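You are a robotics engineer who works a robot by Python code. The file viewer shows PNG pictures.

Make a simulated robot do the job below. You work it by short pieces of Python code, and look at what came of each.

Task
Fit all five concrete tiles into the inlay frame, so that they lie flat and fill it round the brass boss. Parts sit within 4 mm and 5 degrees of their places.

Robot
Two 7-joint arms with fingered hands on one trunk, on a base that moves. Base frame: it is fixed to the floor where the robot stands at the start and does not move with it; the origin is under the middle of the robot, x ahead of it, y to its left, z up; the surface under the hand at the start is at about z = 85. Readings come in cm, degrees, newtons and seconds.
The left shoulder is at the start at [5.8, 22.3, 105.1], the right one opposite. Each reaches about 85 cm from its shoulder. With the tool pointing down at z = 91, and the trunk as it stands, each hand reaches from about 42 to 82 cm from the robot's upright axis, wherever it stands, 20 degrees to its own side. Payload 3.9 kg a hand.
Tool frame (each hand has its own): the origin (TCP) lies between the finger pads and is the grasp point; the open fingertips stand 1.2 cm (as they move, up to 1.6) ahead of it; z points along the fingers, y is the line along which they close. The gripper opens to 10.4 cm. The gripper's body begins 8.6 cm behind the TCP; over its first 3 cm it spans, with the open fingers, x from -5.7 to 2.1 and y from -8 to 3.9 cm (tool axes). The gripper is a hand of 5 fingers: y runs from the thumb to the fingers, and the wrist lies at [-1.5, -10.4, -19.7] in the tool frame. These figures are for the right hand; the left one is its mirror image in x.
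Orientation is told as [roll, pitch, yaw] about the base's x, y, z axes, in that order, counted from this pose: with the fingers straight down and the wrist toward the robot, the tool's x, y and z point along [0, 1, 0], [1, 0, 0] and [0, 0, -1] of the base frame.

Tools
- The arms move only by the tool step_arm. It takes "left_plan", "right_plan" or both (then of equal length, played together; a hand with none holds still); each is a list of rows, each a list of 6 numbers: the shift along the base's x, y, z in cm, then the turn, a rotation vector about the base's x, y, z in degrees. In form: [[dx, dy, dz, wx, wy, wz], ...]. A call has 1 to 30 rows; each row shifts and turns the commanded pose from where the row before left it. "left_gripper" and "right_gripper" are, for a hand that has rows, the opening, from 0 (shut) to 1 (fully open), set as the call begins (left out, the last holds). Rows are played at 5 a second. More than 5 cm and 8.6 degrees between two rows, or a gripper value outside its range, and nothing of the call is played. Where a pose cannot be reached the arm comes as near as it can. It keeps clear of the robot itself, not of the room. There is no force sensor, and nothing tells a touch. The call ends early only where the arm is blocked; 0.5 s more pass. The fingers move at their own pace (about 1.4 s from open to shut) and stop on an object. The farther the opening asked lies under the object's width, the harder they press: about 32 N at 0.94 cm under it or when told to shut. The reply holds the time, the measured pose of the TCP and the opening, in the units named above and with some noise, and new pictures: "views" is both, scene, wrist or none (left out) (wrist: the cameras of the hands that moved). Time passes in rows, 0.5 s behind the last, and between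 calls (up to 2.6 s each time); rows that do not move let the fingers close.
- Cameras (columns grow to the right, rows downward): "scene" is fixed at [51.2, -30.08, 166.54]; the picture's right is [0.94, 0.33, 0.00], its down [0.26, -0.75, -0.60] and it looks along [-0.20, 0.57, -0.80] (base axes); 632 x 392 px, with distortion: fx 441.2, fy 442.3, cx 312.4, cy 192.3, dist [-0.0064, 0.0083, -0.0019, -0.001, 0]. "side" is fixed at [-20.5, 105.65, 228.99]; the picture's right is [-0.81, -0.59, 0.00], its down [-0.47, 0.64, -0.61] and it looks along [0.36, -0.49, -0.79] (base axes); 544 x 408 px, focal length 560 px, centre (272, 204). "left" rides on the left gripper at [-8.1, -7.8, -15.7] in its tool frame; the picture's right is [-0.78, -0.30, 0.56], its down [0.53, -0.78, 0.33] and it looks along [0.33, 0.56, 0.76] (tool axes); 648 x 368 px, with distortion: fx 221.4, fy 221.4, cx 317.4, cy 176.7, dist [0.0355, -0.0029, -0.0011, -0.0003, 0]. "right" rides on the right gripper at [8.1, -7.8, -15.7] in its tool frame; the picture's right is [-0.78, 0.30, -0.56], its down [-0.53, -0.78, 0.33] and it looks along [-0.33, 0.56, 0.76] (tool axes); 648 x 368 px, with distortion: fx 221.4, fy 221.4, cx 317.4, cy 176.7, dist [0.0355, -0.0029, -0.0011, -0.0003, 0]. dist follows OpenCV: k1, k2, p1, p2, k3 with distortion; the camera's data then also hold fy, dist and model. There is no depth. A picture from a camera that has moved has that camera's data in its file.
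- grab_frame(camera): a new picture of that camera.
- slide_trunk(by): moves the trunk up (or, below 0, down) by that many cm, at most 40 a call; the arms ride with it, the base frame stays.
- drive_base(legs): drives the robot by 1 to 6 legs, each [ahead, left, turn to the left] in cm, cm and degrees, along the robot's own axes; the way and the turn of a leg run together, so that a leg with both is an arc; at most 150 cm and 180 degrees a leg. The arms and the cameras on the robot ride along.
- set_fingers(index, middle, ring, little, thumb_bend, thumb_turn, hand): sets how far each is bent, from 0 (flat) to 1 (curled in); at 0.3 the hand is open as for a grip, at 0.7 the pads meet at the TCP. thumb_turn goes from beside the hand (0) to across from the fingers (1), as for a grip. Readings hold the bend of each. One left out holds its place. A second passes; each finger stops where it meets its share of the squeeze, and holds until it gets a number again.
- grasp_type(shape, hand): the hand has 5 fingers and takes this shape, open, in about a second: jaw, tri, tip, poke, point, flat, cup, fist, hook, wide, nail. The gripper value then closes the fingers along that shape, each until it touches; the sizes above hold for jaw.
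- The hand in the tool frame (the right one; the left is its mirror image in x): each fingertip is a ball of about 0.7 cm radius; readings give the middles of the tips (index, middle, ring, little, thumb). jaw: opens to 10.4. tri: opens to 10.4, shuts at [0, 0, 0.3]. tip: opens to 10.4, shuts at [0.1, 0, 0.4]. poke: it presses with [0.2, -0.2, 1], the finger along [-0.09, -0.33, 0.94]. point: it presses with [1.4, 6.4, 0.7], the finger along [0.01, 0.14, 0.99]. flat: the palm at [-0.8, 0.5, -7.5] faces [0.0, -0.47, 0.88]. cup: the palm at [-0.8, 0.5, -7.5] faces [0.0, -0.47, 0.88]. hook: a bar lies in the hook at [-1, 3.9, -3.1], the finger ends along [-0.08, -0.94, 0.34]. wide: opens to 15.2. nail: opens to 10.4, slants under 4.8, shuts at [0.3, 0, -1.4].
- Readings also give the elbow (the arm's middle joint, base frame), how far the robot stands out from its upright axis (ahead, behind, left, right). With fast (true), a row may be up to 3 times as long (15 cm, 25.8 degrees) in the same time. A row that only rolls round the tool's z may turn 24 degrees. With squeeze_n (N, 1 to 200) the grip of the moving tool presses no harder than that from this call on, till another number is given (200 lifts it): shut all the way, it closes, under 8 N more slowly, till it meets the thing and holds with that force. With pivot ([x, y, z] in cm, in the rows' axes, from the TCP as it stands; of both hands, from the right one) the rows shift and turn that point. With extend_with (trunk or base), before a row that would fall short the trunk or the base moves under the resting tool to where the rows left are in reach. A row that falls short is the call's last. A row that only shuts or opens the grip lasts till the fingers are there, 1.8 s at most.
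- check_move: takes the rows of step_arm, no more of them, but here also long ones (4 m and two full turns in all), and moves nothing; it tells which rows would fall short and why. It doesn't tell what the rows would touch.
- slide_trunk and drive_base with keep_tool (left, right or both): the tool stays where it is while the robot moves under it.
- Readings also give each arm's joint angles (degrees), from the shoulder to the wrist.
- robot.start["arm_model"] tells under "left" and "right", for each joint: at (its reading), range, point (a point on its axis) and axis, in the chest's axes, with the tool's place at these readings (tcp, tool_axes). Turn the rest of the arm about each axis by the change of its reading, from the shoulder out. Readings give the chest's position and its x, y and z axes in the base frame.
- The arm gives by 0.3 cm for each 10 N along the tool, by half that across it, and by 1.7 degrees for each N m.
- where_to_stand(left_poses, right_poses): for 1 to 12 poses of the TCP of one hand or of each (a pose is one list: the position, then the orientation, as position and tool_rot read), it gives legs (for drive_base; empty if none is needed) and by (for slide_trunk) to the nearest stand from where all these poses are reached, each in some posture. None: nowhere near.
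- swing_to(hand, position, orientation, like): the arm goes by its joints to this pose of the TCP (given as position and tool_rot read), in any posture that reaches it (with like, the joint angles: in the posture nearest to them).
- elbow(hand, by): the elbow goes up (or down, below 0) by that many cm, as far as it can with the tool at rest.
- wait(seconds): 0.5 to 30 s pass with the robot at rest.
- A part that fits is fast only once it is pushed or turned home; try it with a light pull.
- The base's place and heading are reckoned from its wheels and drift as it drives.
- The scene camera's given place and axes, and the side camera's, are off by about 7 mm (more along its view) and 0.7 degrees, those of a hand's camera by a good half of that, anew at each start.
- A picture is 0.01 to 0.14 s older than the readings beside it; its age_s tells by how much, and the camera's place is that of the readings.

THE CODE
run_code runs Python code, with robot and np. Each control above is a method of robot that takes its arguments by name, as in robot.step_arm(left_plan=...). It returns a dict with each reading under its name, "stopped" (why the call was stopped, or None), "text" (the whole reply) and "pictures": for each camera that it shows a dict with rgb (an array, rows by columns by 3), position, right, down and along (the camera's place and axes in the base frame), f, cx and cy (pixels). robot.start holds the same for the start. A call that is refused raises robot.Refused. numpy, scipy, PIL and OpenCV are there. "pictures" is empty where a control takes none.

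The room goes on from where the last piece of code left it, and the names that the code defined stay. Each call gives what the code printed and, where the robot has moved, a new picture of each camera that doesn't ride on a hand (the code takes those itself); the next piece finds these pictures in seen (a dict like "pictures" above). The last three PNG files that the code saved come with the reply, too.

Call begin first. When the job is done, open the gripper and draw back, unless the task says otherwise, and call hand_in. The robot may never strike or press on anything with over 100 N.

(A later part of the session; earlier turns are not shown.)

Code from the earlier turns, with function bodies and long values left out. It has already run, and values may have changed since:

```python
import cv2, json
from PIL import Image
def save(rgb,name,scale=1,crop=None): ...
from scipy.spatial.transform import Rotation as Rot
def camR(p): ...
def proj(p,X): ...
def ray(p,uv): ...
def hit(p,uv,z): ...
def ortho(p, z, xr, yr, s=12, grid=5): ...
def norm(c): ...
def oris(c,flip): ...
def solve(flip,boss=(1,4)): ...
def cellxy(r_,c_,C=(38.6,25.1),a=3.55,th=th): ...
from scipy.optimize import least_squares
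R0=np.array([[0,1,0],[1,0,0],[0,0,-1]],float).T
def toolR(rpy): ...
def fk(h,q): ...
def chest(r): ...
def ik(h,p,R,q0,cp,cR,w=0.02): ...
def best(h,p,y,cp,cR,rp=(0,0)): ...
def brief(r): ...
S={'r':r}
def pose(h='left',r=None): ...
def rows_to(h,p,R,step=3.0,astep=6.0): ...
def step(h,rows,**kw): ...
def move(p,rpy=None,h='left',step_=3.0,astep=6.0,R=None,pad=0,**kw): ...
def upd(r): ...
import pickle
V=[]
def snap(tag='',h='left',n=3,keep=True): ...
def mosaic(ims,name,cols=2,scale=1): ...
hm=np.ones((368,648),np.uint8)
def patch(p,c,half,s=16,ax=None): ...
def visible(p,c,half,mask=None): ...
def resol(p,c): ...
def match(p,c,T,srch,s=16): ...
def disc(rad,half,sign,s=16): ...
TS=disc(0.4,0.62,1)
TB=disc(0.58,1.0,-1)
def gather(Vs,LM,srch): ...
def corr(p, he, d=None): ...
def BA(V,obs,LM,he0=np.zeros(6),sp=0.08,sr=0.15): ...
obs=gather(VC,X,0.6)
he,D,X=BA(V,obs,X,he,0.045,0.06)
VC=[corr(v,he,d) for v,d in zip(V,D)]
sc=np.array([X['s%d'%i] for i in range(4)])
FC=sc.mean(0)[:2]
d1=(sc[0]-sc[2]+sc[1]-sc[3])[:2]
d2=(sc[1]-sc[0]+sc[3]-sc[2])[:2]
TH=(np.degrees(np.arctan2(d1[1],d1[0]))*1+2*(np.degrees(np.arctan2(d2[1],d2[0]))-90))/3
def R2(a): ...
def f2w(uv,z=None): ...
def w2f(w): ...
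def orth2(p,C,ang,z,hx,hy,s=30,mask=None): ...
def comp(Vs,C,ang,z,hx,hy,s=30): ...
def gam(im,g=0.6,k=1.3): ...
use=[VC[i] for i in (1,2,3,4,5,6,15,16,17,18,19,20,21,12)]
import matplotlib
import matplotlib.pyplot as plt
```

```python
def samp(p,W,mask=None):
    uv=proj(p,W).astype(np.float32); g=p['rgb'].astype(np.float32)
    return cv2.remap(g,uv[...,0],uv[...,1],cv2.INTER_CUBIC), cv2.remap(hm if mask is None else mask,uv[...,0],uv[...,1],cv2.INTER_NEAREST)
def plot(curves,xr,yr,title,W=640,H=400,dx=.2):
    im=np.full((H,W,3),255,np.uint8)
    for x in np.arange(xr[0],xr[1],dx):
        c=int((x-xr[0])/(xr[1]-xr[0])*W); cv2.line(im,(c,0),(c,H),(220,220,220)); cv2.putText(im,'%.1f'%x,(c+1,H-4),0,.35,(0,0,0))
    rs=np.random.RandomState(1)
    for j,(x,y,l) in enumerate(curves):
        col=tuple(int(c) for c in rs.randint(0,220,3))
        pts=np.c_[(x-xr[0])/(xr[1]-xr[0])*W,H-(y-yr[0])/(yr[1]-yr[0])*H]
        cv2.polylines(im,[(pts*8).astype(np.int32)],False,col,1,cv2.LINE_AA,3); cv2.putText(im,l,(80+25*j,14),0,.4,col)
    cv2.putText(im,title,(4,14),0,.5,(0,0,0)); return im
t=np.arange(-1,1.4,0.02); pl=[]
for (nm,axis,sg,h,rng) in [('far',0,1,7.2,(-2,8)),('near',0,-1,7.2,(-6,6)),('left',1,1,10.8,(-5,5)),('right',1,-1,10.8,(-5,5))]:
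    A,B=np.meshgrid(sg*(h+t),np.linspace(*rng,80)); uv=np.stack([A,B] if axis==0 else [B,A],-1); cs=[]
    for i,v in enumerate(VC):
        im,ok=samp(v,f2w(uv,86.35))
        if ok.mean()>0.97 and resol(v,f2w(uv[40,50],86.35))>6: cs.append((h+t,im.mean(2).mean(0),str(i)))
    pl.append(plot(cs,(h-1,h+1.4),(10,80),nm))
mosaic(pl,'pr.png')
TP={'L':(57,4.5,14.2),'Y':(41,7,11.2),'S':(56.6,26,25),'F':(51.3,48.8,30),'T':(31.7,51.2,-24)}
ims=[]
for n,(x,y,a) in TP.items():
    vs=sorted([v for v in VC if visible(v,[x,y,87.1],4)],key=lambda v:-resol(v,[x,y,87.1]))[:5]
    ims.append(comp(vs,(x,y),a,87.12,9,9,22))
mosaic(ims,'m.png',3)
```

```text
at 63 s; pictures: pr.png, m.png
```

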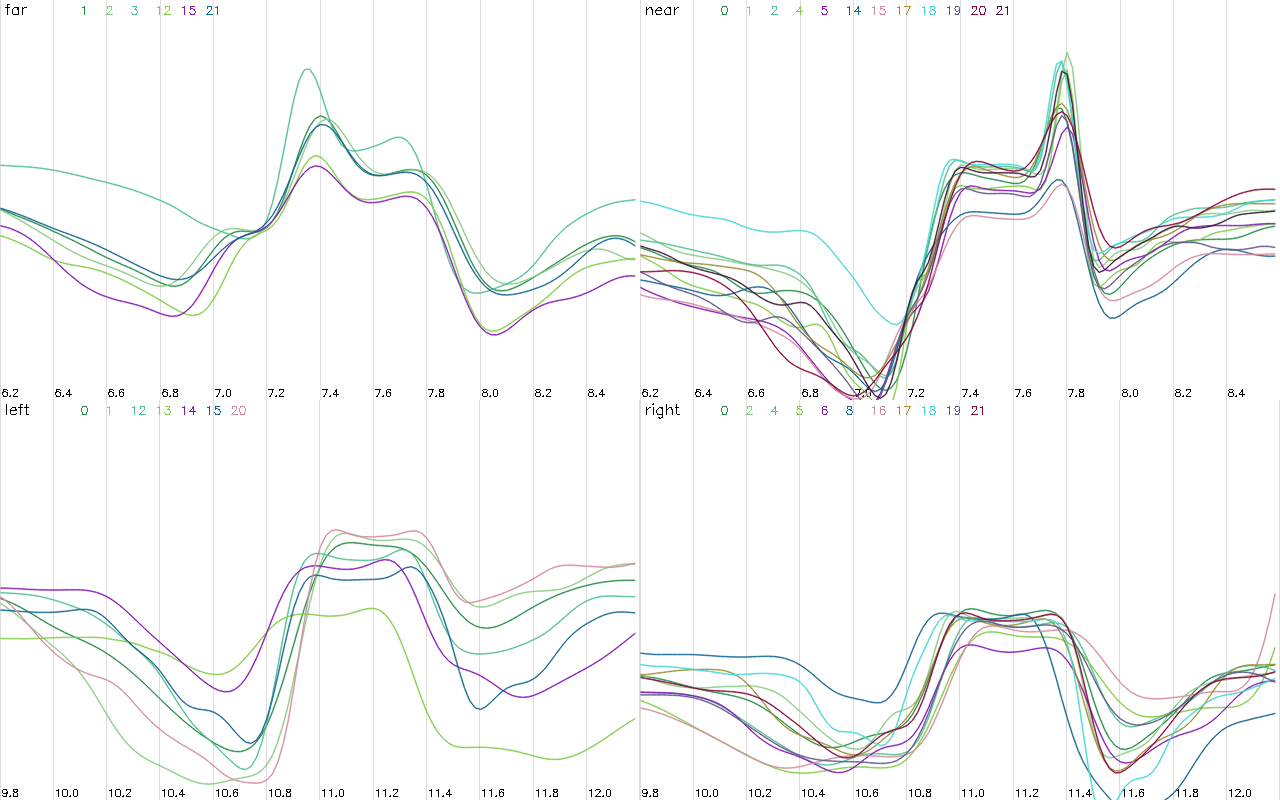

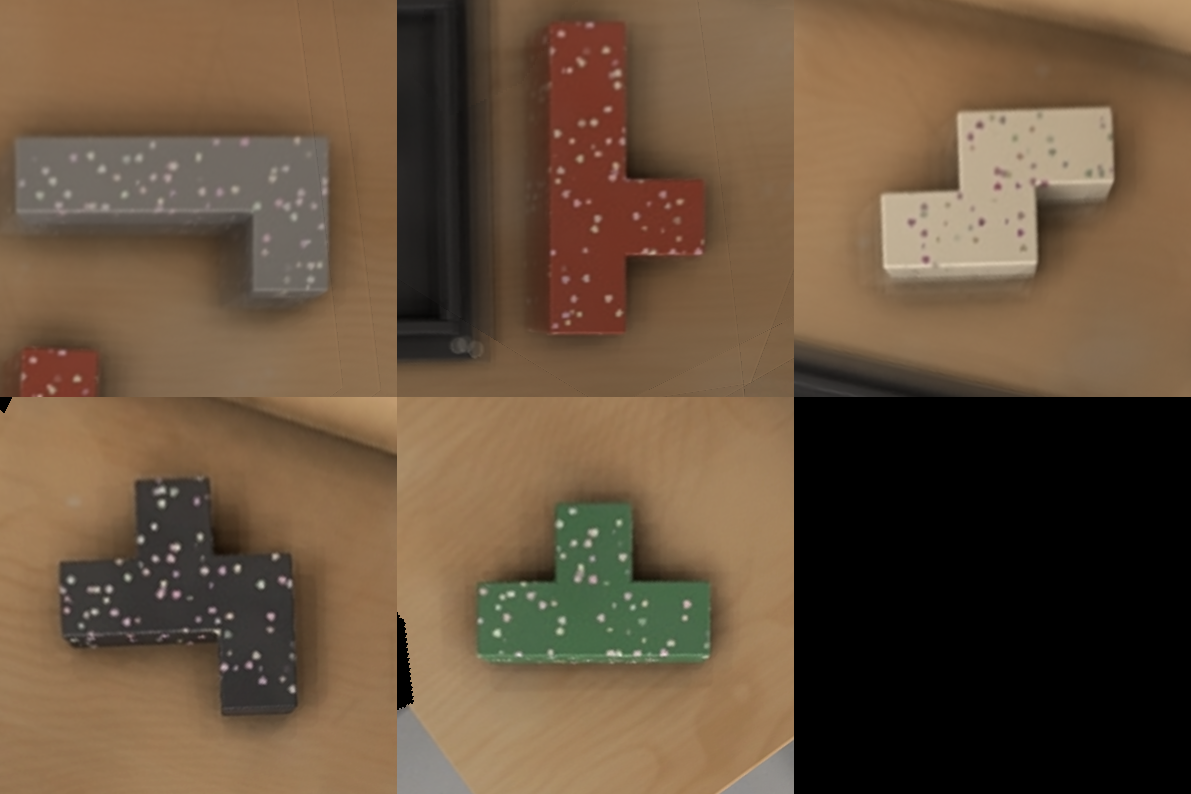

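```python
A_=3.59
SOL=["TYYYYL","TTYF#L","TSSFFL","SSFFLL"]
cells={n:[(r_,c_) for r_ in range(4) for c_ in range(6) if SOL[r_][c_]==n] for n in 'LYSFT#'}
def cuv(r_,c_,a=None): a=a or A_; return np.array([(1.5-r_)*a,(2.5-c_)*a])
def com(n,a=None): return np.mean([cuv(*c,a) for c in cells[n]],0)
def outline(n,g=0.07,a=None):
    # CCW polygon in tile coords (origin COM, axes as the frame's when placed)
    a=a or A_; E={}
    for r_,c_ in cells[n]:
        u,v=1.5-r_,2.5-c_; q=[(u-.5,v-.5),(u+.5,v-.5),(u+.5,v+.5),(u-.5,v+.5)]
        for i in range(4):
            e=(q[i],q[(i+1)%4])
            if (e[1],e[0]) in E: del E[(e[1],e[0])]
            else: E[e]=1
    nx=dict(E.keys()); p=next(iter(nx)); L=[p]
    while nx[L[-1]]!=p: L.append(nx[L[-1]])
    L=np.array(L); out=[]
    for i in range(len(L)):
        d0=L[i]-L[i-1]; d1=L[(i+1)%len(L)]-L[i]
        if np.allclose(d0,d1): continue
        out.append(L[i]*a+g*(np.array([-d0[1],d0[0]])+np.array([-d1[1],d1[0]])))
    return np.array(out)-com(n,a)
ZT=87.12
rot0={'L':90,'Y':90,'S':0,'F':90,'T':90}
tp={}
for n in 'LYSFT':
    c=np.mean([X[k][:2] for k in X if k[0]==n],0); tp[n]=np.array([*c,TP[n][2]+rot0[n]])
ZTs={n:np.mean([X[k][2] for k in X if k[0]==n]) for n in 'LYSFT'}
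def edge_obs(n,t,z,Vs,srch=0.4,mask=None,minres=4.5):
    Pn=outline(n); out=[]; tt=np.arange(-srch,srch+.001,0.02)
    for iv,v in enumerate(Vs):
        for i in range(len(Pn)):
            a,b=Pn[i],Pn[(i+1)%len(Pn)]; Ln=np.linalg.norm(b-a); d=(b-a)/Ln; nrm=np.array([d[1],-d[0]])
            for s0 in np.arange(0.5,Ln-1.2,1.2):
                ss=np.linspace(s0,s0+1.2,10); m=a+d*(s0+.6); mw=np.r_[t[:2]+R2(t[2])@m,z]; nw=R2(t[2])@nrm
                if nw@(v['position'][:2]-mw[:2])>-0.5 or resol(v,mw)<minres or not visible(v,mw,0.7,mask): continue
                W=t[:2]+(a+ss[:,None,None]*d+tt[None,:,None]*nrm)@R2(t[2]).T
                im,_=samp(v,np.concatenate([W,np.full(W.shape[:2]+(1,),z)],-1))
                pr=np.median(im,0); gr=np.linalg.norm(cv2.GaussianBlur(np.gradient(pr,axis=0),(1,0),sigmaX=0.01,sigmaY=2),axis=1)
                j=gr.argmax()
                if j<3 or j>len(tt)-4: continue
                w=np.clip(gr-0.6*gr[j],0,None)*(np.abs(np.arange(len(tt))-j)<10); off=(w*tt).sum()/w.sum()
                out.append((i,mw[:2]+nw*off,iv))
    return out
def fit_outline(n,t,eo,free=False):
    def f(x):
        Pn=outline(n,*(x[3:5] if free else (0.07,A_))); r=[]
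        for i,w,_ in eo:
            a,b=Pn[i],Pn[(i+1)%len(Pn)]; d=(b-a)/np.linalg.norm(b-a); q=R2(x[2]).T@(w-x[:2]); r.append((q-a)@np.array([d[1],-d[0]]))
        return np.array(r)
    s=least_squares(f,np.r_[t,0.07,A_] if free else t,loss='soft_l1',f_scale=0.03); return s.x,np.median(np.abs(s.fun))
for n in 'LYSFT':
    for sr in (0.6,0.3):
        eo=edge_obs(n,tp[n],ZTs[n],VC,sr); tp[n],e=fit_outline(n,tp[n],eo)
    print(n,len(eo),np.round(tp[n],3),round(e,3),'free',np.round(fit_outline(n,tp[n],eo,True)[0],3),sorted({o[0] for o in eo}))
ims=[];TEX={}
for n in 'LYSFT':
    x,y,a=tp[n]
    vs=sorted([v for v in VC if visible(v,[x,y,87.1],4)],key=lambda v:-resol(v,[x,y,87.1]))[:4]
    im=comp(vs,(x,y),a,ZTs[n],10,10,20); TEX[n]=im.copy()
    pts=(10-outline(n))[:,::-1]*20; cv2.polylines(im,[(pts*8).astype(np.int32)],True,(0,255,255),1,cv2.LINE_AA,3); ims.append(im)
mosaic(ims,'m.png',3)
pickle.dump((V,VC,X,he,tp,TEX),open('V.pkl','wb'))
```

```text
L 79 [ 57.292   4.72  104.243] 0.009 free [115.404   5.995 104.257  87.192  47.143] [0, 4, 5]
Y 164 [ 41.615   6.8   101.316] 0.046 free [ 41.644   6.777 101.298   0.107   3.582] [0, 1, 2, 3, 4, 5, 6, 7]
S 84 [57.108 25.998 26.788] 0.01 free [57.117 25.997 26.797  0.075  3.585] [0, 1, 2, 4, 6, 7]
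F 28 [ 51.193  49.061 122.17 ] 0.02 free [5.12280e+01 4.90800e+01 1.22447e+02 1.12000e-01 3.59700e+00] [0, 1, 3, 5, 6, 8, 9]
T 40 [31.677 51.29  65.977] 0.046 free [31.654 51.371 66.296  0.164  3.598] [0, 1, 2, 3, 4, 6, 7]
at 63 s; pictures: m.png
```

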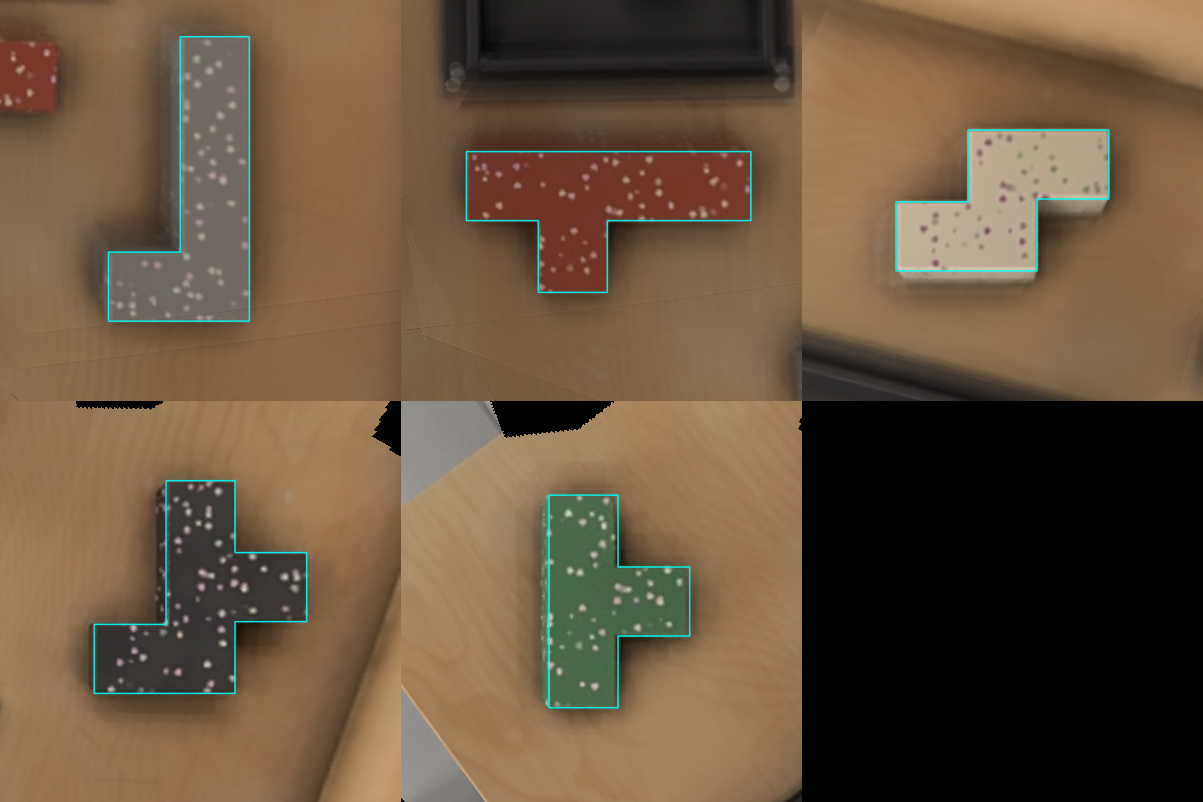

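```python
def edgeplots(n,t,z,Vs,mask=None):
    Pn=outline(n); tt=np.arange(-.5,.501,.02); pl=[]
    for i in range(len(Pn)):
        a,b=Pn[i],Pn[(i+1)%len(Pn)]; Ln=np.linalg.norm(b-a); d=(b-a)/Ln; nrm=np.array([d[1],-d[0]]); ss=np.linspace(.5,Ln-.5,40)
        W=t[:2]+(a+ss[:,None,None]*d+tt[None,:,None]*nrm)@R2(t[2]).T; W=np.concatenate([W,np.full(W.shape[:2]+(1,),z)],-1); cs=[]
        for iv,v in enumerate(Vs):
            im,ok=samp(v,W,mask)
            if ok.mean()>.98 and resol(v,W[20,25])>6: cs.append((tt,np.median(im.mean(2),0),str(iv)))
        pl.append(plot(cs,(-.5,.5),(20,200),'%s%d n=%d,%d'%(n,i,*nrm),320,200,.1))
    return pl
pl=[]
for n in 'LTY': pl+=edgeplots(n,tp[n],ZTs[n],VC)
mosaic(pl,'pr.png',4)
```

```text
at 63 s; pictures: pr.png
```

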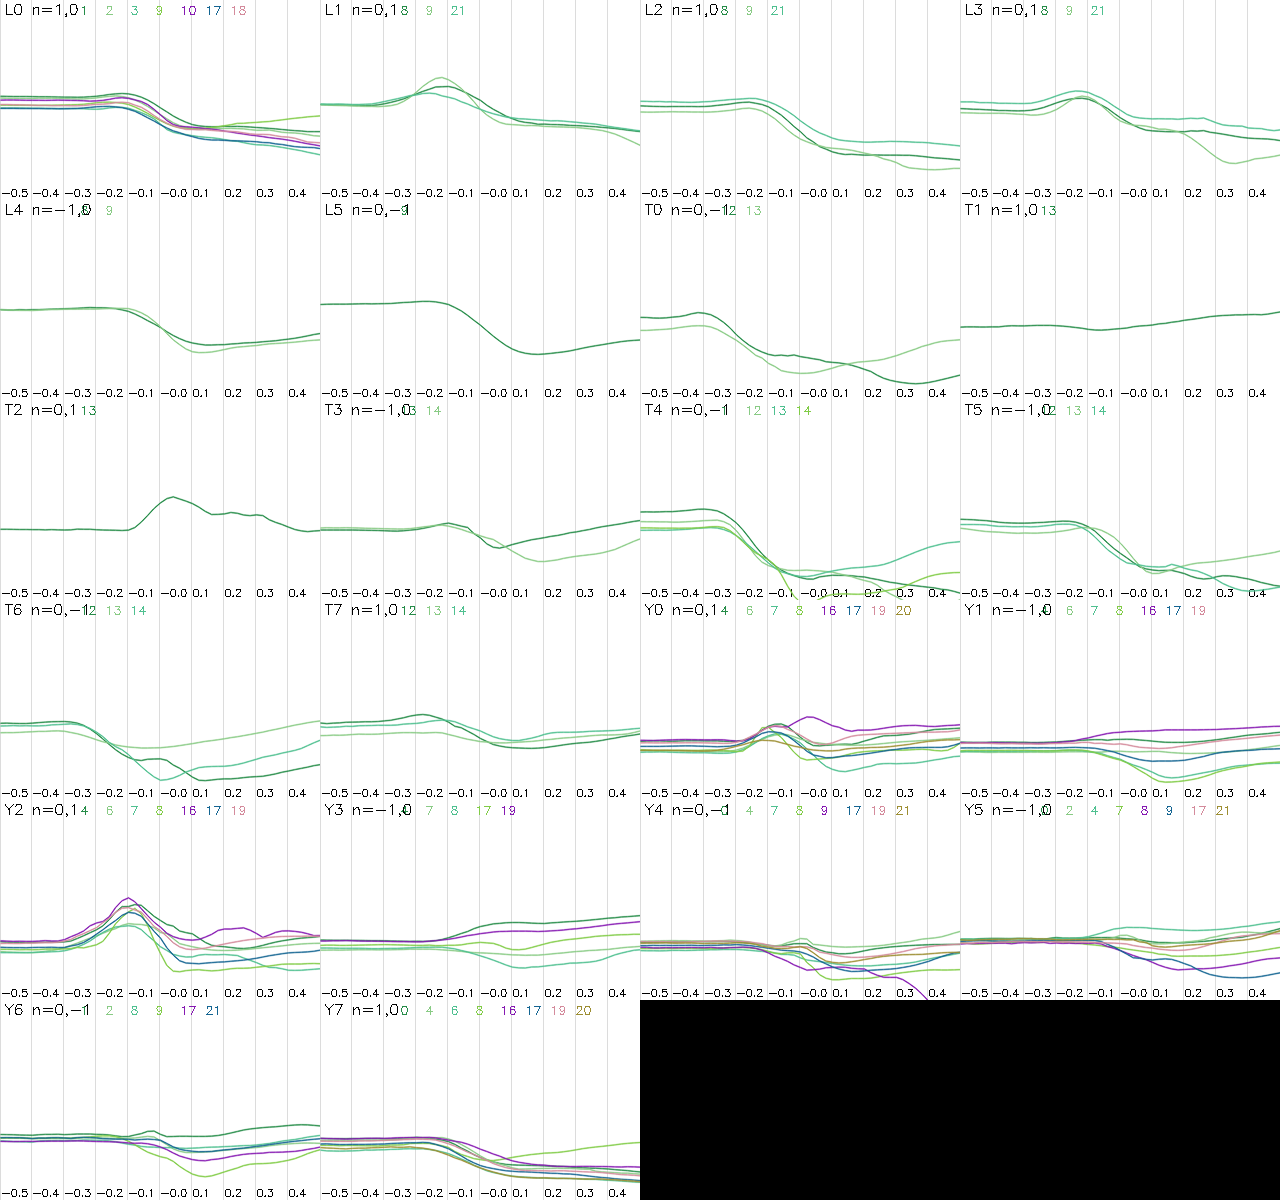

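```python
tp['T'][:2]+=R2(tp['T'][2])@np.array([0,0.13]); tp['Y'][:2]+=R2(tp['Y'][2])@np.array([-0.03,0])
r=upd(robot.grasp_type(shape='tri',hand='left')); G=[]
for g in (1,0.85,0.68,0.5,0.33,0.2):
    r=step('left',[[0]*6]*2,left_gripper=g); print(g,r['left_width'],r['left_bend'],r['left_fingertips'])
    G.append(snap(keep=False,n=1))
ims=[]
for q in G:
    c=corr(q,he); im=q['rgb'].copy(); im=cv2.resize(im[100:340,200:460],None,fx=2,fy=2,interpolation=cv2.INTER_CUBIC)
    for f in q['r']['left_fingertips']:
        w=q['tp']+q['tR']@np.array(f); u=(proj(c,w)-[200,100])*2+.5; d=(w-c['position'])@c['along']
        cv2.circle(im,tuple(int(x) for x in u),int(2*221*0.7/d),(255,0,0),1)
    ims.append(im)
mosaic(ims,'m.png',3)
```

```text
1 10.21 [0.31, 0.3, 0.94, 0.96, 0.3, 0.97] [[-0.87, 5.84, 0.36], [0.96, 5.87, 0.42], [2.5, -0.73, -5.49], [3.62, -0.77, -6.21], [-0.07, -6.0, 0.22]]
21  tcp [ 41.95  29.87 100.02] [0.0, -0.1, 0.1] cam in tool [ -8.11  -7.57 -15.87] spread [0. 0. 0.] q [ 99.  65. -78. 104.  76. -73.  32.]
0.85 9.06 [0.36, 0.36, 0.95, 0.96, 0.35, 0.98] [[-0.84, 5.01, 0.46], [0.95, 5.1, 0.4], [2.49, -0.8, -5.48], [3.62, -0.77, -6.21], [-0.03, -5.2, 0.37]]
21  tcp [ 41.95  29.87 100.02] [0.0, -0.1, 0.1] cam in tool [ -8.11  -7.57 -15.87] spread [0. 0. 0.] q [ 99.  65. -78. 104.  76. -73.  32.]
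0.68 6.81 [0.43, 0.43, 0.95, 0.96, 0.45, 0.99] [[-0.83, 4.27, 0.43], [0.9, 4.11, 0.48], [2.49, -0.8, -5.48], [3.7, -0.77, -6.23], [0.02, -4.26, 0.34]]
21  tcp [ 41.95  29.87 100.02] [0.0, -0.1, 0.1] cam in tool [ -8.11  -7.57 -15.87] spread [0. 0. 0.] q [ 99.  65. -78. 104.  76. -73.  32.]
0.5 5.15 [0.5, 0.51, 0.95, 0.96, 0.5, 1.0] [[-0.96, 3.3, 0.5], [0.93, 3.33, 0.39], [2.49, -0.8, -5.48], [3.7, -0.77, -6.23], [-0.03, -3.43, 0.34]]
21  tcp [ 41.95  29.87 100.02] [0.0, -0.1, 0.1] cam in tool [ -8.12  -7.57 -15.87] spread [0. 0. 0.] q [ 99.  65. -78. 104.  76. -73.  32.]
0.33 3.22 [0.57, 0.57, 0.95, 0.96, 0.57, 1.0] [[-0.89, 2.4, 0.38], [0.89, 2.36, 0.49], [2.49, -0.8, -5.48], [3.6, -0.76, -6.14], [0.03, -2.52, 0.28]]
21  tcp [ 41.95  29.87 100.02] [0.0, -0.1, 0.1] cam in tool [ -8.12  -7.57 -15.87] spread [0. 0. 0.] q [ 99.  65. -78. 104.  76. -73.  32.]
0.2 2.18 [0.63, 0.63, 0.95, 0.96, 0.62, 1.0] [[-0.84, 1.66, 0.42], [0.85, 1.65, 0.3], [2.46, -0.71, -5.65], [3.6, -0.76, -6.14], [0.01, -1.6, 0.23]]
21  tcp [ 41.95  29.87 100.02] [0.0, -0.1, 0.1] cam in tool [ -8.11  -7.57 -15.87] spread [0. 0. 0.] q [ 99.  65. -78. 104.  76. -73.  32.]
at 75 s; pictures: scene, side, m.png
```

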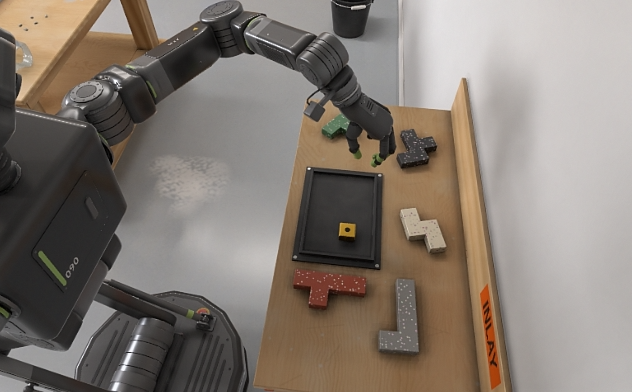

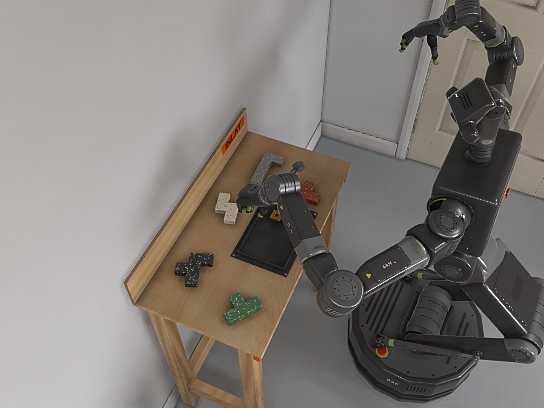

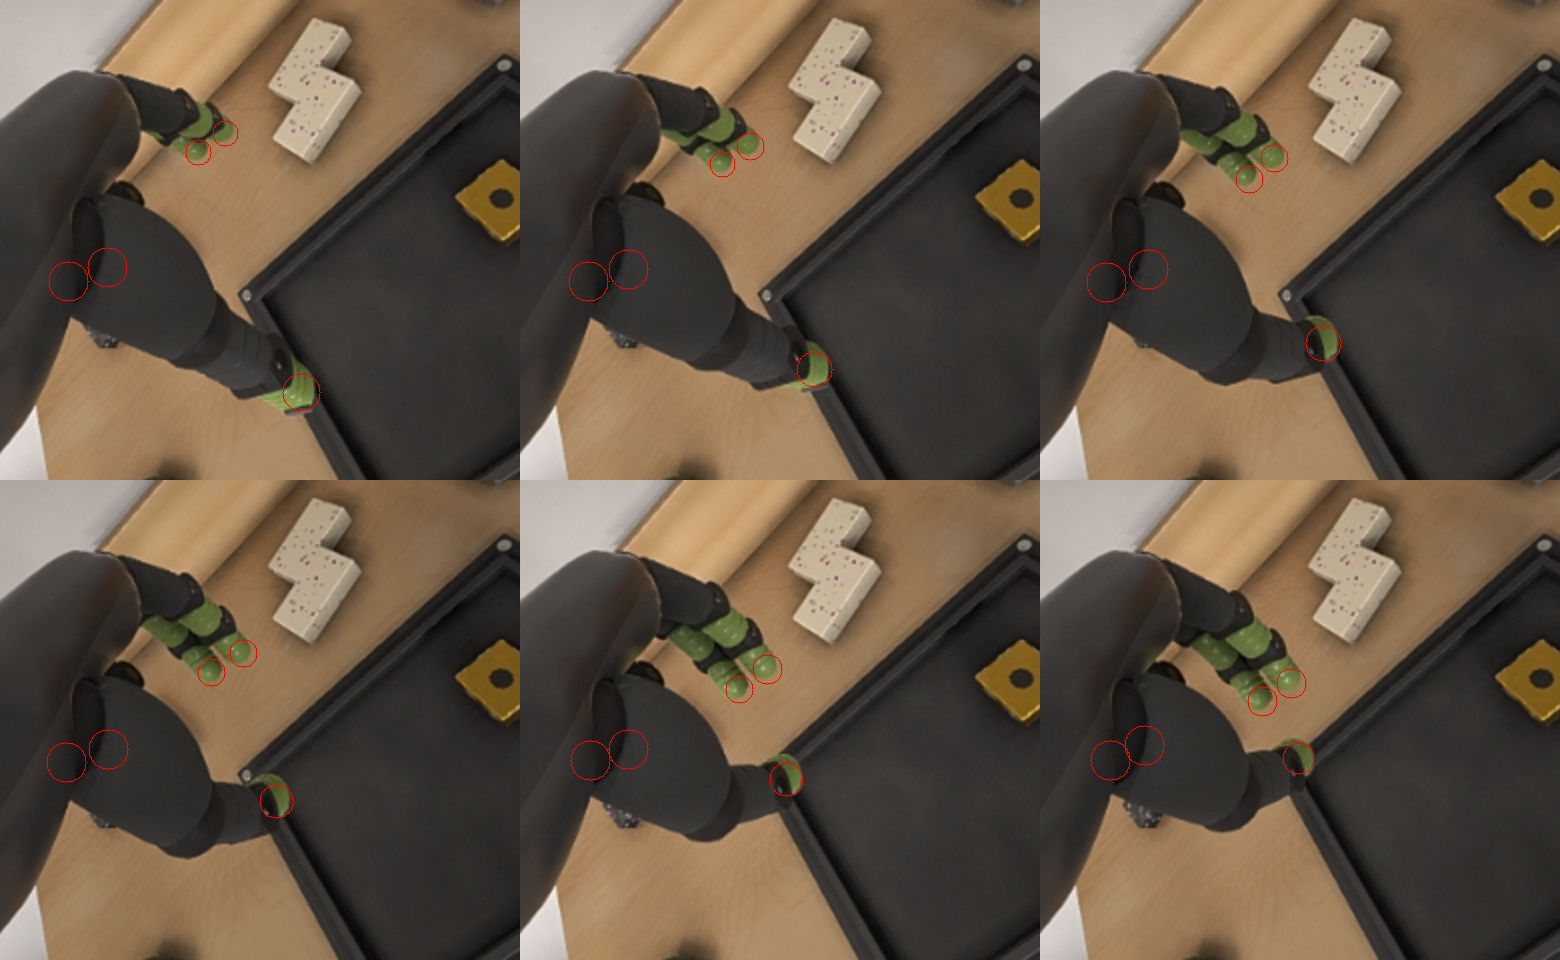

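```python
ims=[orth2(VC[i],f2w([20,8]),TH,85.12,14,26,12)[0] for i in (10,11,3,19)]
for im in ims:
    for u in range(20,32,2):
        r_=int((34-u)*12); cv2.line(im,(0,r_),(60,r_),(0,255,255)); cv2.line(im,(300,r_),(330,r_),(0,255,255)); cv2.putText(im,str(u),(62,r_+4),0,.4,(0,255,255))
mosaic(ims,'m.png')
def Rz(a): return Rot.from_euler('z',a,degrees=True).as_matrix()
def make_tpl(n,texim,s=20,hx=10):
    g=cv2.cvtColor(texim,cv2.COLOR_RGB2GRAY).astype(np.float32); Pn=outline(n).astype(np.float32); out=[]
    for u in np.arange(-8.8,8.9,0.8):
        for v in np.arange(-8.8,8.9,0.8):
            if min(cv2.pointPolygonTest(Pn,(u+a,v+b),True) for a in(-.75,.75) for b in(-.75,.75))<0.12: continue
            t=np.arange(-12,13)/16; A,B=np.meshgrid(u+t,v+t,indexing='ij')
            T=cv2.remap(g,((hx-B)*s).astype(np.float32),((hx-A)*s).astype(np.float32),cv2.INTER_CUBIC)
            if T.std()>4: out.append((np.array([u,v,0.]),T))
    return out
def recomp(n,Vs,k=4):
    x,y,a=tp[n]
    vs=sorted([v for v in Vs if visible(v,[x,y,87.1],4)],key=lambda v:-resol(v,[x,y,87.1]))[:k]
    TEX[n]=comp(vs,(x,y),a,ZTs[n],10,10,20); TPL[n]=make_tpl(n,TEX[n])
TPL={}
for n in 'LYSFT': recomp(n,VC); print(n,len(TPL[n]))
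full=np.ones((368,648),np.uint8)
def match3(p,c,R,T,srch,s=16):
    half=(T.shape[0]-1)/2/s
    I=patch(p,c,half+srch,s,(R[:,0],R[:,1])); m=cv2.matchTemplate(I,T,cv2.TM_CCOEFF_NORMED)
    i,j=np.unravel_index(m.argmax(),m.shape)
    if i in(0,m.shape[0]-1) or j in(0,m.shape[1]-1): return None,0
    di=.5*(m[i-1,j]-m[i+1,j])/(m[i-1,j]-2*m[i,j]+m[i+1,j]); dj=.5*(m[i,j-1]-m[i,j+1])/(m[i,j-1]-2*m[i,j]+m[i,j+1])
    o=(m.shape[0]-1)/2
    return c+R[:,0]*(i+di-o)/s+R[:,1]*(j+dj-o)/s,m[i,j]
def tile_obs(p,n,t,R,srch,thr=0.8):
    Xs=[];U=[]
    for c,T in TPL[n]:
        w=t+R@c
        if not visible(p,w,0.7,full) or resol(p,w)<3: continue
        x,sc=match3(p,w,R,T,srch)
        if sc>thr: Xs.append(c);U.append(proj(p,x))
    return np.array(Xs),np.array(U)
def track(p,n,t,R,srch=0.7,flat=False,verbose=False):
    t=np.array(t,float)
    for it,sr in enumerate((srch,0.3,0.2)):
        Xs,U=tile_obs(p,n,t,R,sr,0.75 if it==0 else 0.82)
        if len(Xs)<4: return None
        def g(x):
            if flat: x=np.array([x[0],x[1],0,0,0,x[2]])
            return t+x[:3],cv2.Rodrigues(np.radians(x[3:]))[0]@R
        def f(x):
            a,b=g(x); return np.r_[((proj(p,a+Xs@b.T)-U)/0.2).ravel(),x/(3 if flat else np.array([1,1,.5,4,4,5]))]
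        s=least_squares(f,np.zeros(3 if flat else 6),loss='soft_l1'); s=least_squares(f,s.x,loss='cauchy'); t,R=g(s.x)
    e=np.linalg.norm(proj(p,t+Xs@R.T)-U,axis=1)
    return t,R,int((e<0.6).sum()),float(np.median(e))
def eul(R): return Rot.from_matrix(R).as_euler('xyz',degrees=True)
for n,i in (('S',10),('S',3),('S',21),('L',9),('Y',8),('F',11),('T',13)):
    o=track(VC[i],n,np.r_[tp[n][:2]+.2,ZTs[n]],Rz(tp[n][2]+2)); print(n,i,np.round(o[0]-np.r_[tp[n][:2],ZTs[n]],3),np.round(eul(o[1])-[0,0,tp[n][2]],2),o[2:])
```

```text
L 40
Y 38
S 33
F 49
T 35
S 10 [-0.002  0.003  0.   ] [0.2  0.01 0.06] (33, 0.030409488147832123)
S 3 [-0.002 -0.     0.001] [0.04 0.1  0.02] (33, 0.025763261246644308)
S 21 [ 0.046  0.002 -0.055] [-0.2   0.05 -0.08] (33, 0.048339352784322456)
L 9 [-0.005  0.003  0.017] [-0.    0.04 -0.04] (40, 0.026656579714846827)
Y 8 [-0.002  0.003  0.009] [ 0.02 -0.05 -0.05] (38, 0.022789820649266684)
F 11 [ 0.001  0.001 -0.003] [-0.01 -0.03  0.  ] (49, 0.013346689793401966)
T 13 [ 0.    -0.    -0.004] [-0.06 -0.13  0.01] (35, 0.01921227738868447)
at 75 s; pictures: m.png
```

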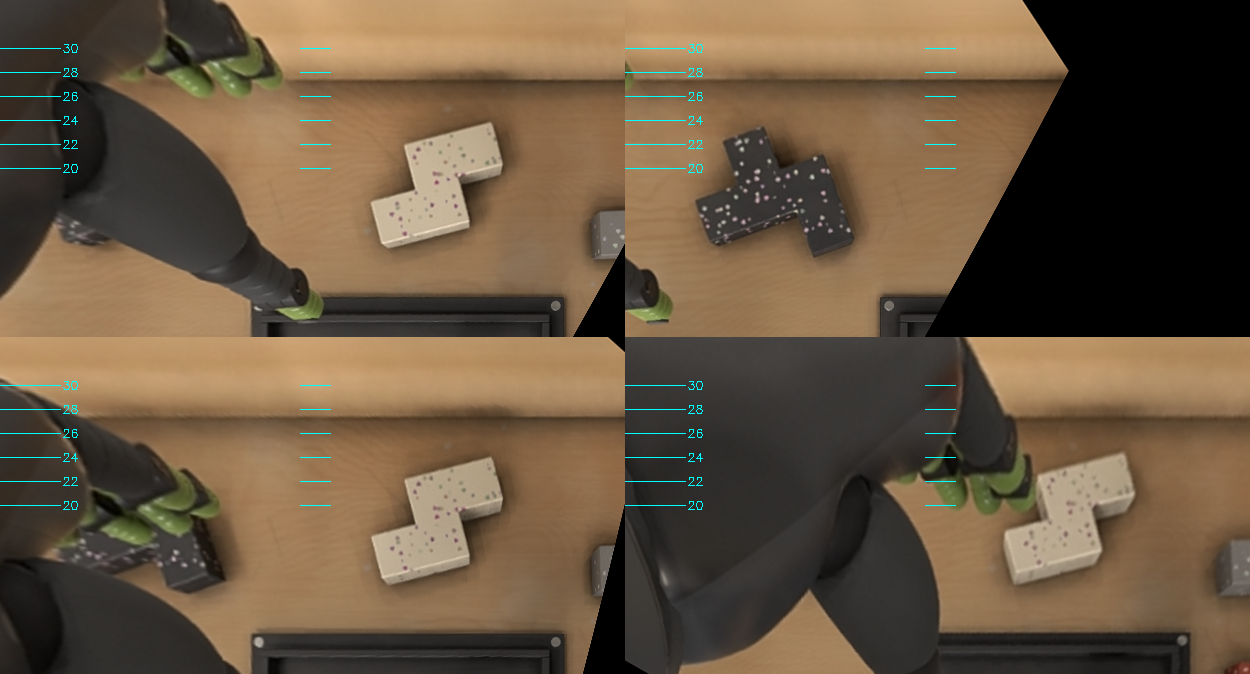

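```python
CT_t=np.mean([v['tR'].T@(corr(v,he)['position']-v['tp']) for v in V],0)
CT_R=Rot.from_matrix(np.array([v['tR'].T@camR(corr(v,he)).T for v in V])).mean().as_matrix()
print(CT_t)
def tool_from_cam(c):
    R=camR(c).T@CT_R.T; return c['position']-R@CT_t,R
def rpy(R): return eul(R@R0.T)
static={n:(np.r_[tp[n][:2],ZTs[n]],Rz(tp[n][2])) for n in 'LYSFT'}
def refine(c,excl=''):
    for sr in (0.45,0.25):
        Xs=[];U=[];Wt=[]
        for k in ('s0','s1','s2','s3','b'):
            T=TS if k[0]=='s' else TB
            if visible(c,X[k],0.6,full) and resol(c,X[k])>3:
                x,sc=match(c,X[k],T,sr)
                if sc>0.85: Xs.append(X[k]);U.append(proj(c,x));Wt.append(1/0.12)
        nf=len(Xs)
        for n,(t,R) in static.items():
            if n in excl: continue
            a,b=tile_obs(c,n,t,R,sr,0.85)
            if len(a)>=4: Xs+=list(t+a@R.T);U+=list(b);Wt+=[1/0.12/np.sqrt(len(a)/2)]*len(a)
        if not Xs: c['nf']=(0,0); return c
        Xs=np.array(Xs);U=np.array(U);Wt=np.array(Wt)
        c0=c.get('c0',c)
        f=lambda d: np.r_[((proj(corr(c0,d),Xs)-U)*Wt[:,None]).ravel(),d/np.array([.05]*3+[.07]*3)]
        s=least_squares(f,np.zeros(6),loss='soft_l1',f_scale=2)
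        c=corr(c0,s.x); c['c0']=c0; c['d']=s.x; c['nf']=(nf,len(Xs)); c['e']=np.median(np.linalg.norm(proj(c,Xs)-U,axis=1))
    return c
import io,contextlib
def look(excl='',n=2):
    with contextlib.redirect_stdout(io.StringIO()): q=snap(keep=False,n=n)
    c=refine(corr(q,he),excl); c['T']=tool_from_cam(c); S['c']=c
    print('tool',np.round(c['T'][0],2),np.round(rpy(c['T'][1]),2),'read',S['r']['left_position'],S['r']['left_tool_rot'],'w',S['r']['left_width'],'lm',c['nf'],np.round(c.get('e',0),2),np.round(c.get('d',0),2))
    return c
def rel(dp,w=(0,0,0),step_=2.0,astep=6.0,pad=0,**kw):
    dp=np.array(dp,float);w=np.array(w,float)
    n=int(max(1,np.ceil(np.linalg.norm(dp)/step_-1e-6),np.ceil(np.linalg.norm(w)/astep-1e-6)))
    return step('left',[list(map(float,np.r_[dp/n,w/n]))]*n+[[0]*6]*pad,**kw)
def goto(p,R,c=None,**kw):
    p0,Ra=(c or S['c'])['T']
    return rel(np.array(p)-p0,np.degrees(Rot.from_matrix(R@Ra.T).as_rotvec()),**kw)
def draw(c,items,name='v.png',crop=(180,60,600,368),k=3):
    im=cv2.resize(c['rgb'][crop[1]:crop[3],crop[0]:crop[2]],None,fx=k,fy=k,interpolation=cv2.INTER_CUBIC)
    for W,col in items:
        W=np.array(W); Wd=np.concatenate([np.linspace(W[i],W[(i+1)%len(W)],8) for i in range(len(W))])
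        u=(proj(c,Wd)-crop[:2]+.5)*k-.5; cv2.polylines(im,[(u*8).astype(np.int32)],True,col,1,cv2.LINE_AA,3)
    if name: Image.fromarray(im).save(name)
    return im
def poly(n,t,R,dz=0): P_=outline(n); return t+np.c_[P_,np.full(len(P_),dz)]@R.T
step('left',[[0]*6],left_gripper=0.85)
gS=np.r_[tp['S'][:2],87.05]; yS=tp['S'][2]
move([gS[0]-2,gS[1],98],[0,0,yS]); move([gS[0],gS[1],91],[0,0,yS],step_=2)
c=look(); goto([gS[0],gS[1],89.5],toolR([0,0,yS])); c=look()
draw(c,[(poly('S',*static['S']),(0,255,255))])
```

```text
[ -8.11759115  -7.78089989 -15.86502014]
tool [57.08 25.84 91.13] [ 0.39 -0.04 26.89] read [57.03, 25.91, 91.14] [0.4, -0.1, 26.8] w 8.84 lm (2, 11) 0.09 [ 0.01 -0.07 -0.05 -0.01 -0.   -0.11]
tool [56.99 26.04 89.47] [-0.06  0.08 26.89] read [56.82, 26.04, 89.39] [0.1, 0.2, 26.8] w 8.84 lm (2, 9) 0.14 [-0.05 -0.11 -0.05 -0.02 -0.06 -0.08]
at 81 s; pictures: scene, side, v.png
```

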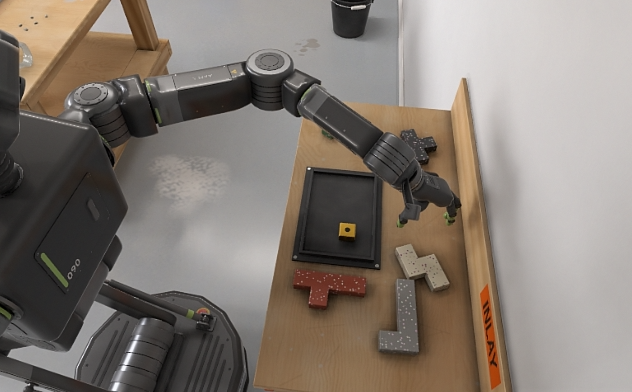

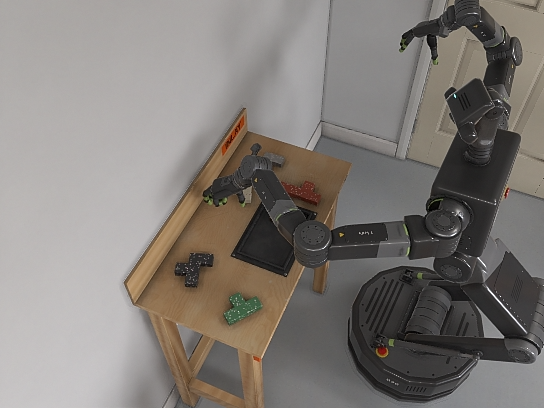

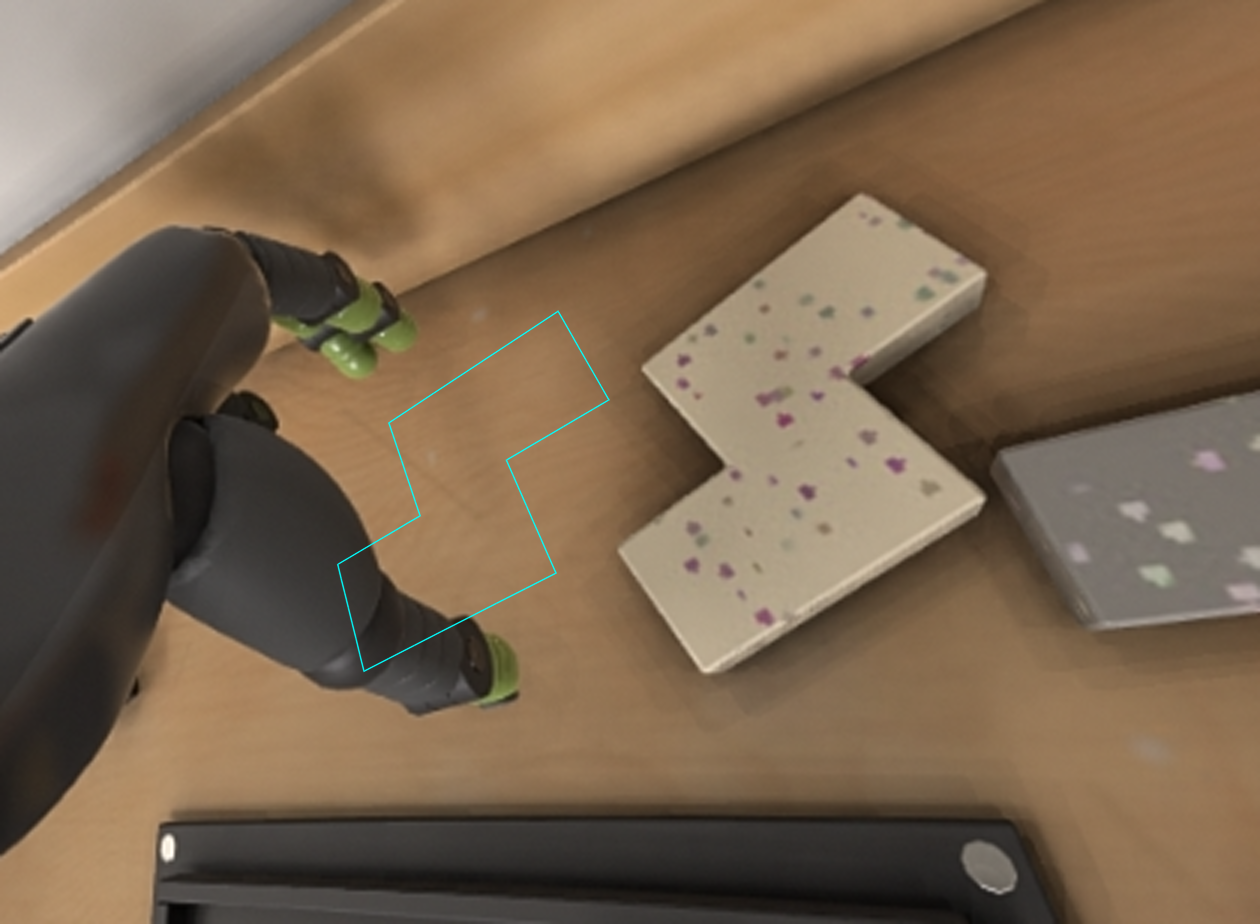

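```python
def find(c,n,z,guess,rad=6,angs=range(0,360,3),s=6):
    best=(-1,)
    Pn=outline(n,0.3); g=cv2.cvtColor(TEX[n],cv2.COLOR_RGB2GRAY).astype(np.float32); T=cv2.resize(g,(20*s+1,20*s+1),interpolation=cv2.INTER_AREA)
    M=np.zeros(T.shape,np.uint8); cv2.fillPoly(M,[np.round((10-Pn)[:,::-1]*s).astype(np.int32)],1)
    hp=lambda a: a-cv2.GaussianBlur(a,(0,0),0.5*s)
    T=hp(T)*M; T=(T-T[M>0].mean())*M; Mf=M.astype(np.float32)
    for a in angs:
        im,ok=orth2(c,guess,a,z,10+rad,10+rad,s); I=hp(cv2.cvtColor(im,cv2.COLOR_RGB2GRAY).astype(np.float32))
        m=cv2.matchTemplate(I,T,cv2.TM_CCORR)/np.sqrt(cv2.matchTemplate(I*I,Mf,cv2.TM_CCORR).clip(0)+M.sum()*4)/np.linalg.norm(T)
        i,j=np.unravel_index(m.argmax(),m.shape)
        if m[i,j]>best[0]: best=(m[i,j],np.array(guess[:2])+R2(a)@np.array([rad-i/s,rad-j/s]),a)
    return best
b=find(c,'S',ZTs['S'],[57,18]); print(b)
o=track(c,'S',np.r_[b[1],ZTs['S']],Rz(b[2])); print(o[0],eul(o[1]),o[2:])
static['S']=(o[0],o[1])
rel([0,0,6]); move([46,26,103],[0,0,0]); c=look()
for n in 'LYSFT':
    o=track(c,n,*static[n],flat=True)
    print(n,None if o is None else (np.round(o[0]-static[n][0],2),np.round(eul(o[1])-eul(static[n][1]),2),o[2:]))
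draw(c,[(poly(n,*static[n]),(0,255,255)) for n in static],crop=(150,0,648,368),k=2)
```

```text
(np.float64(0.7521083639562269), array([58.61695096, 16.90865901]), 36)
[58.55453245 16.94095762 87.12277183] [ 2.53453682e-01 -1.20145261e-02  3.55190656e+01] (32, 0.08511189764226022)
tool [ 45.95  26.01 103.04] [-0.23  0.13 -0.13] read [45.86, 26.1, 103.08] [-0.2, -0.1, -0.2] w 8.84 lm (3, 115) 0.06 [ 0.1   0.   -0.03 -0.02 -0.04 -0.06]
L (array([0.  , 0.01, 0.  ]), array([0., 0., 0.]), (40, 0.03536598184944208))
Y (array([ 0., -0.,  0.]), array([0.  , 0.  , 0.02]), (32, 0.03397427750933319))
S (array([ 0.01, -0.01,  0.  ]), array([ 0.  ,  0.  , -0.11]), (33, 0.07037187791918725))
F (array([0.03, 0.01, 0.  ]), array([0.  , 0.  , 0.56]), (10, 0.06898804323330762))
T None
at 84 s; pictures: scene, side, v.png
```

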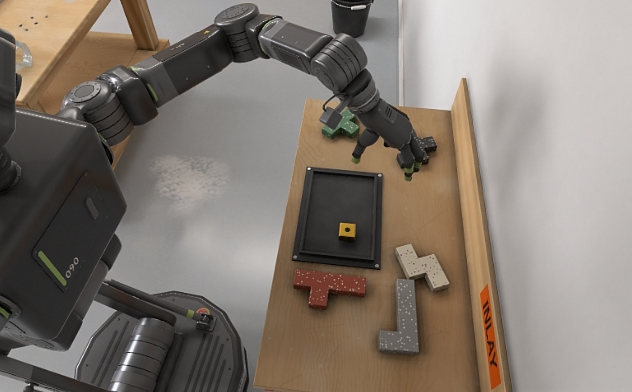

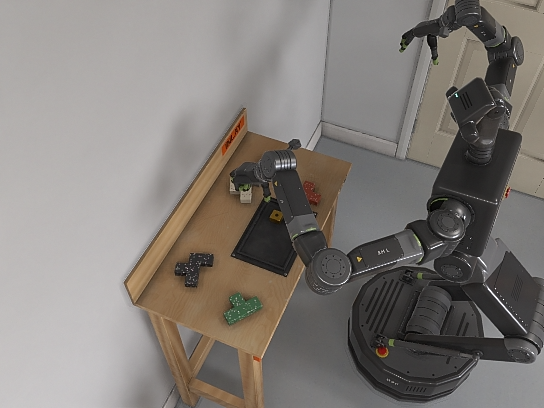

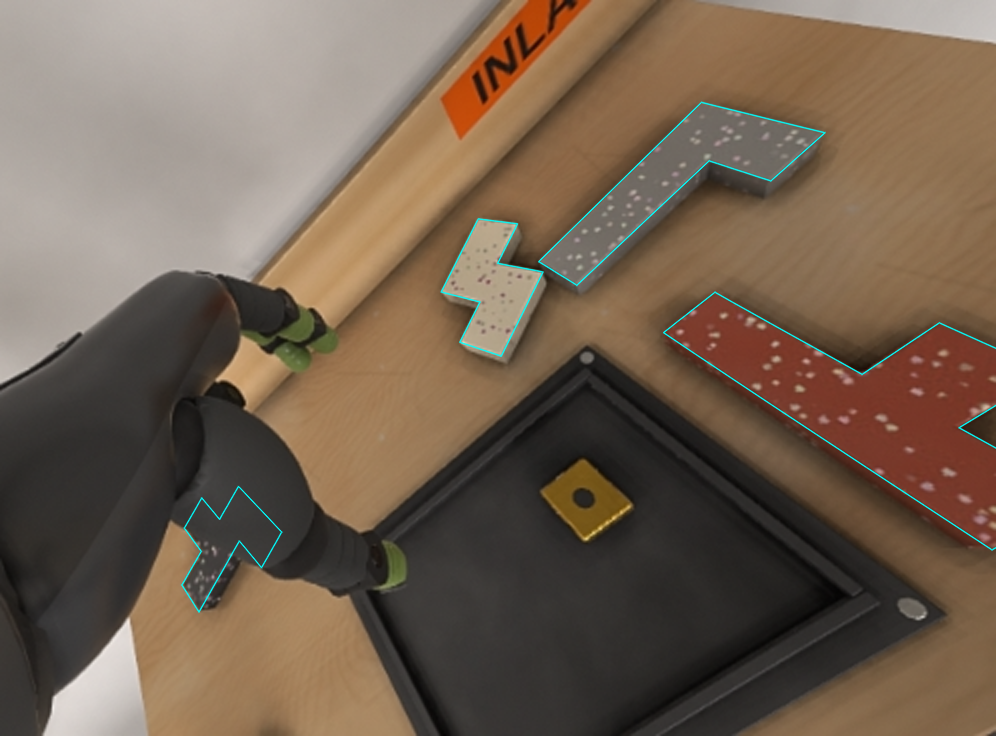

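```python
o=track(c,'S',*static['S'],flat=True); static['S']=(o[0],Rz(eul(o[1])[2]))
def tips_clear(g,R,width,others):
    out=[]
    for nm,f in (('idx',[-.87,width/2+.7,0]),('mid',[.92,width/2+.7,0]),('th',[0,-width/2-.8,0])):
        w=g+R@np.array(f); out.append((nm,round(float(w2f(w)[0]),1),{n:round(-cv2.pointPolygonTest(poly(n,*static[n])[:,:2].astype(np.float32),(float(w[0]),float(w[1])),True),2) for n in others}))
    return out
t,R=static['S']; yS=eul(R)[2]; gS=t+R@np.array([0,0.25,0]); RS=toolR([0,0,yS])
print(gS,yS,tips_clear(gS,RS,8.4,'SL'))
step('left',[[0]*6],left_gripper=0.81)
move([gS[0]-1,gS[1],98],[0,0,yS]); move([gS[0],gS[1],91],[0,0,yS],step_=2)
c=look(); goto([gS[0],gS[1],89.5],RS); c=look()
o=track(c,'S',*static['S']); print(o[0],eul(o[1]),o[2:])
draw(c,[(poly('S',*static['S']),(0,255,255))])
```

```text
[58.41746972 17.13313391 87.12277183] 35.41025179814293 [('idx', 22.2, {'S': 1.38, 'L': 7.99}), ('mid', 21.5, {'S': 1.38, 'L': 8.58}), ('th', 12.8, {'S': 1.48, 'L': 1.76})]
tool [58.57 17.19 91.03] [-0.24 -0.04 35.3 ] read [58.53, 17.16, 91.04] [-0.2, -0.1, 35.3] w 8.6 lm (1, 59) 0.08 [ 0.01 -0.02 -0.23 -0.06 -0.   -0.08]
tool [58.41 17.19 89.55] [-0.15  0.27 35.59] read [58.48, 17.22, 89.66] [-0.1, 0.2, 35.6] w 8.6 lm (1, 56) 0.08 [ 0.08  0.12 -0.08 -0.1   0.03 -0.01]
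[58.56624592 16.96716573 87.05851508] [-0.34599575 -0.14791099 35.36460325] (26, 0.04463208728383511)
at 89 s; pictures: scene, side, v.png
```

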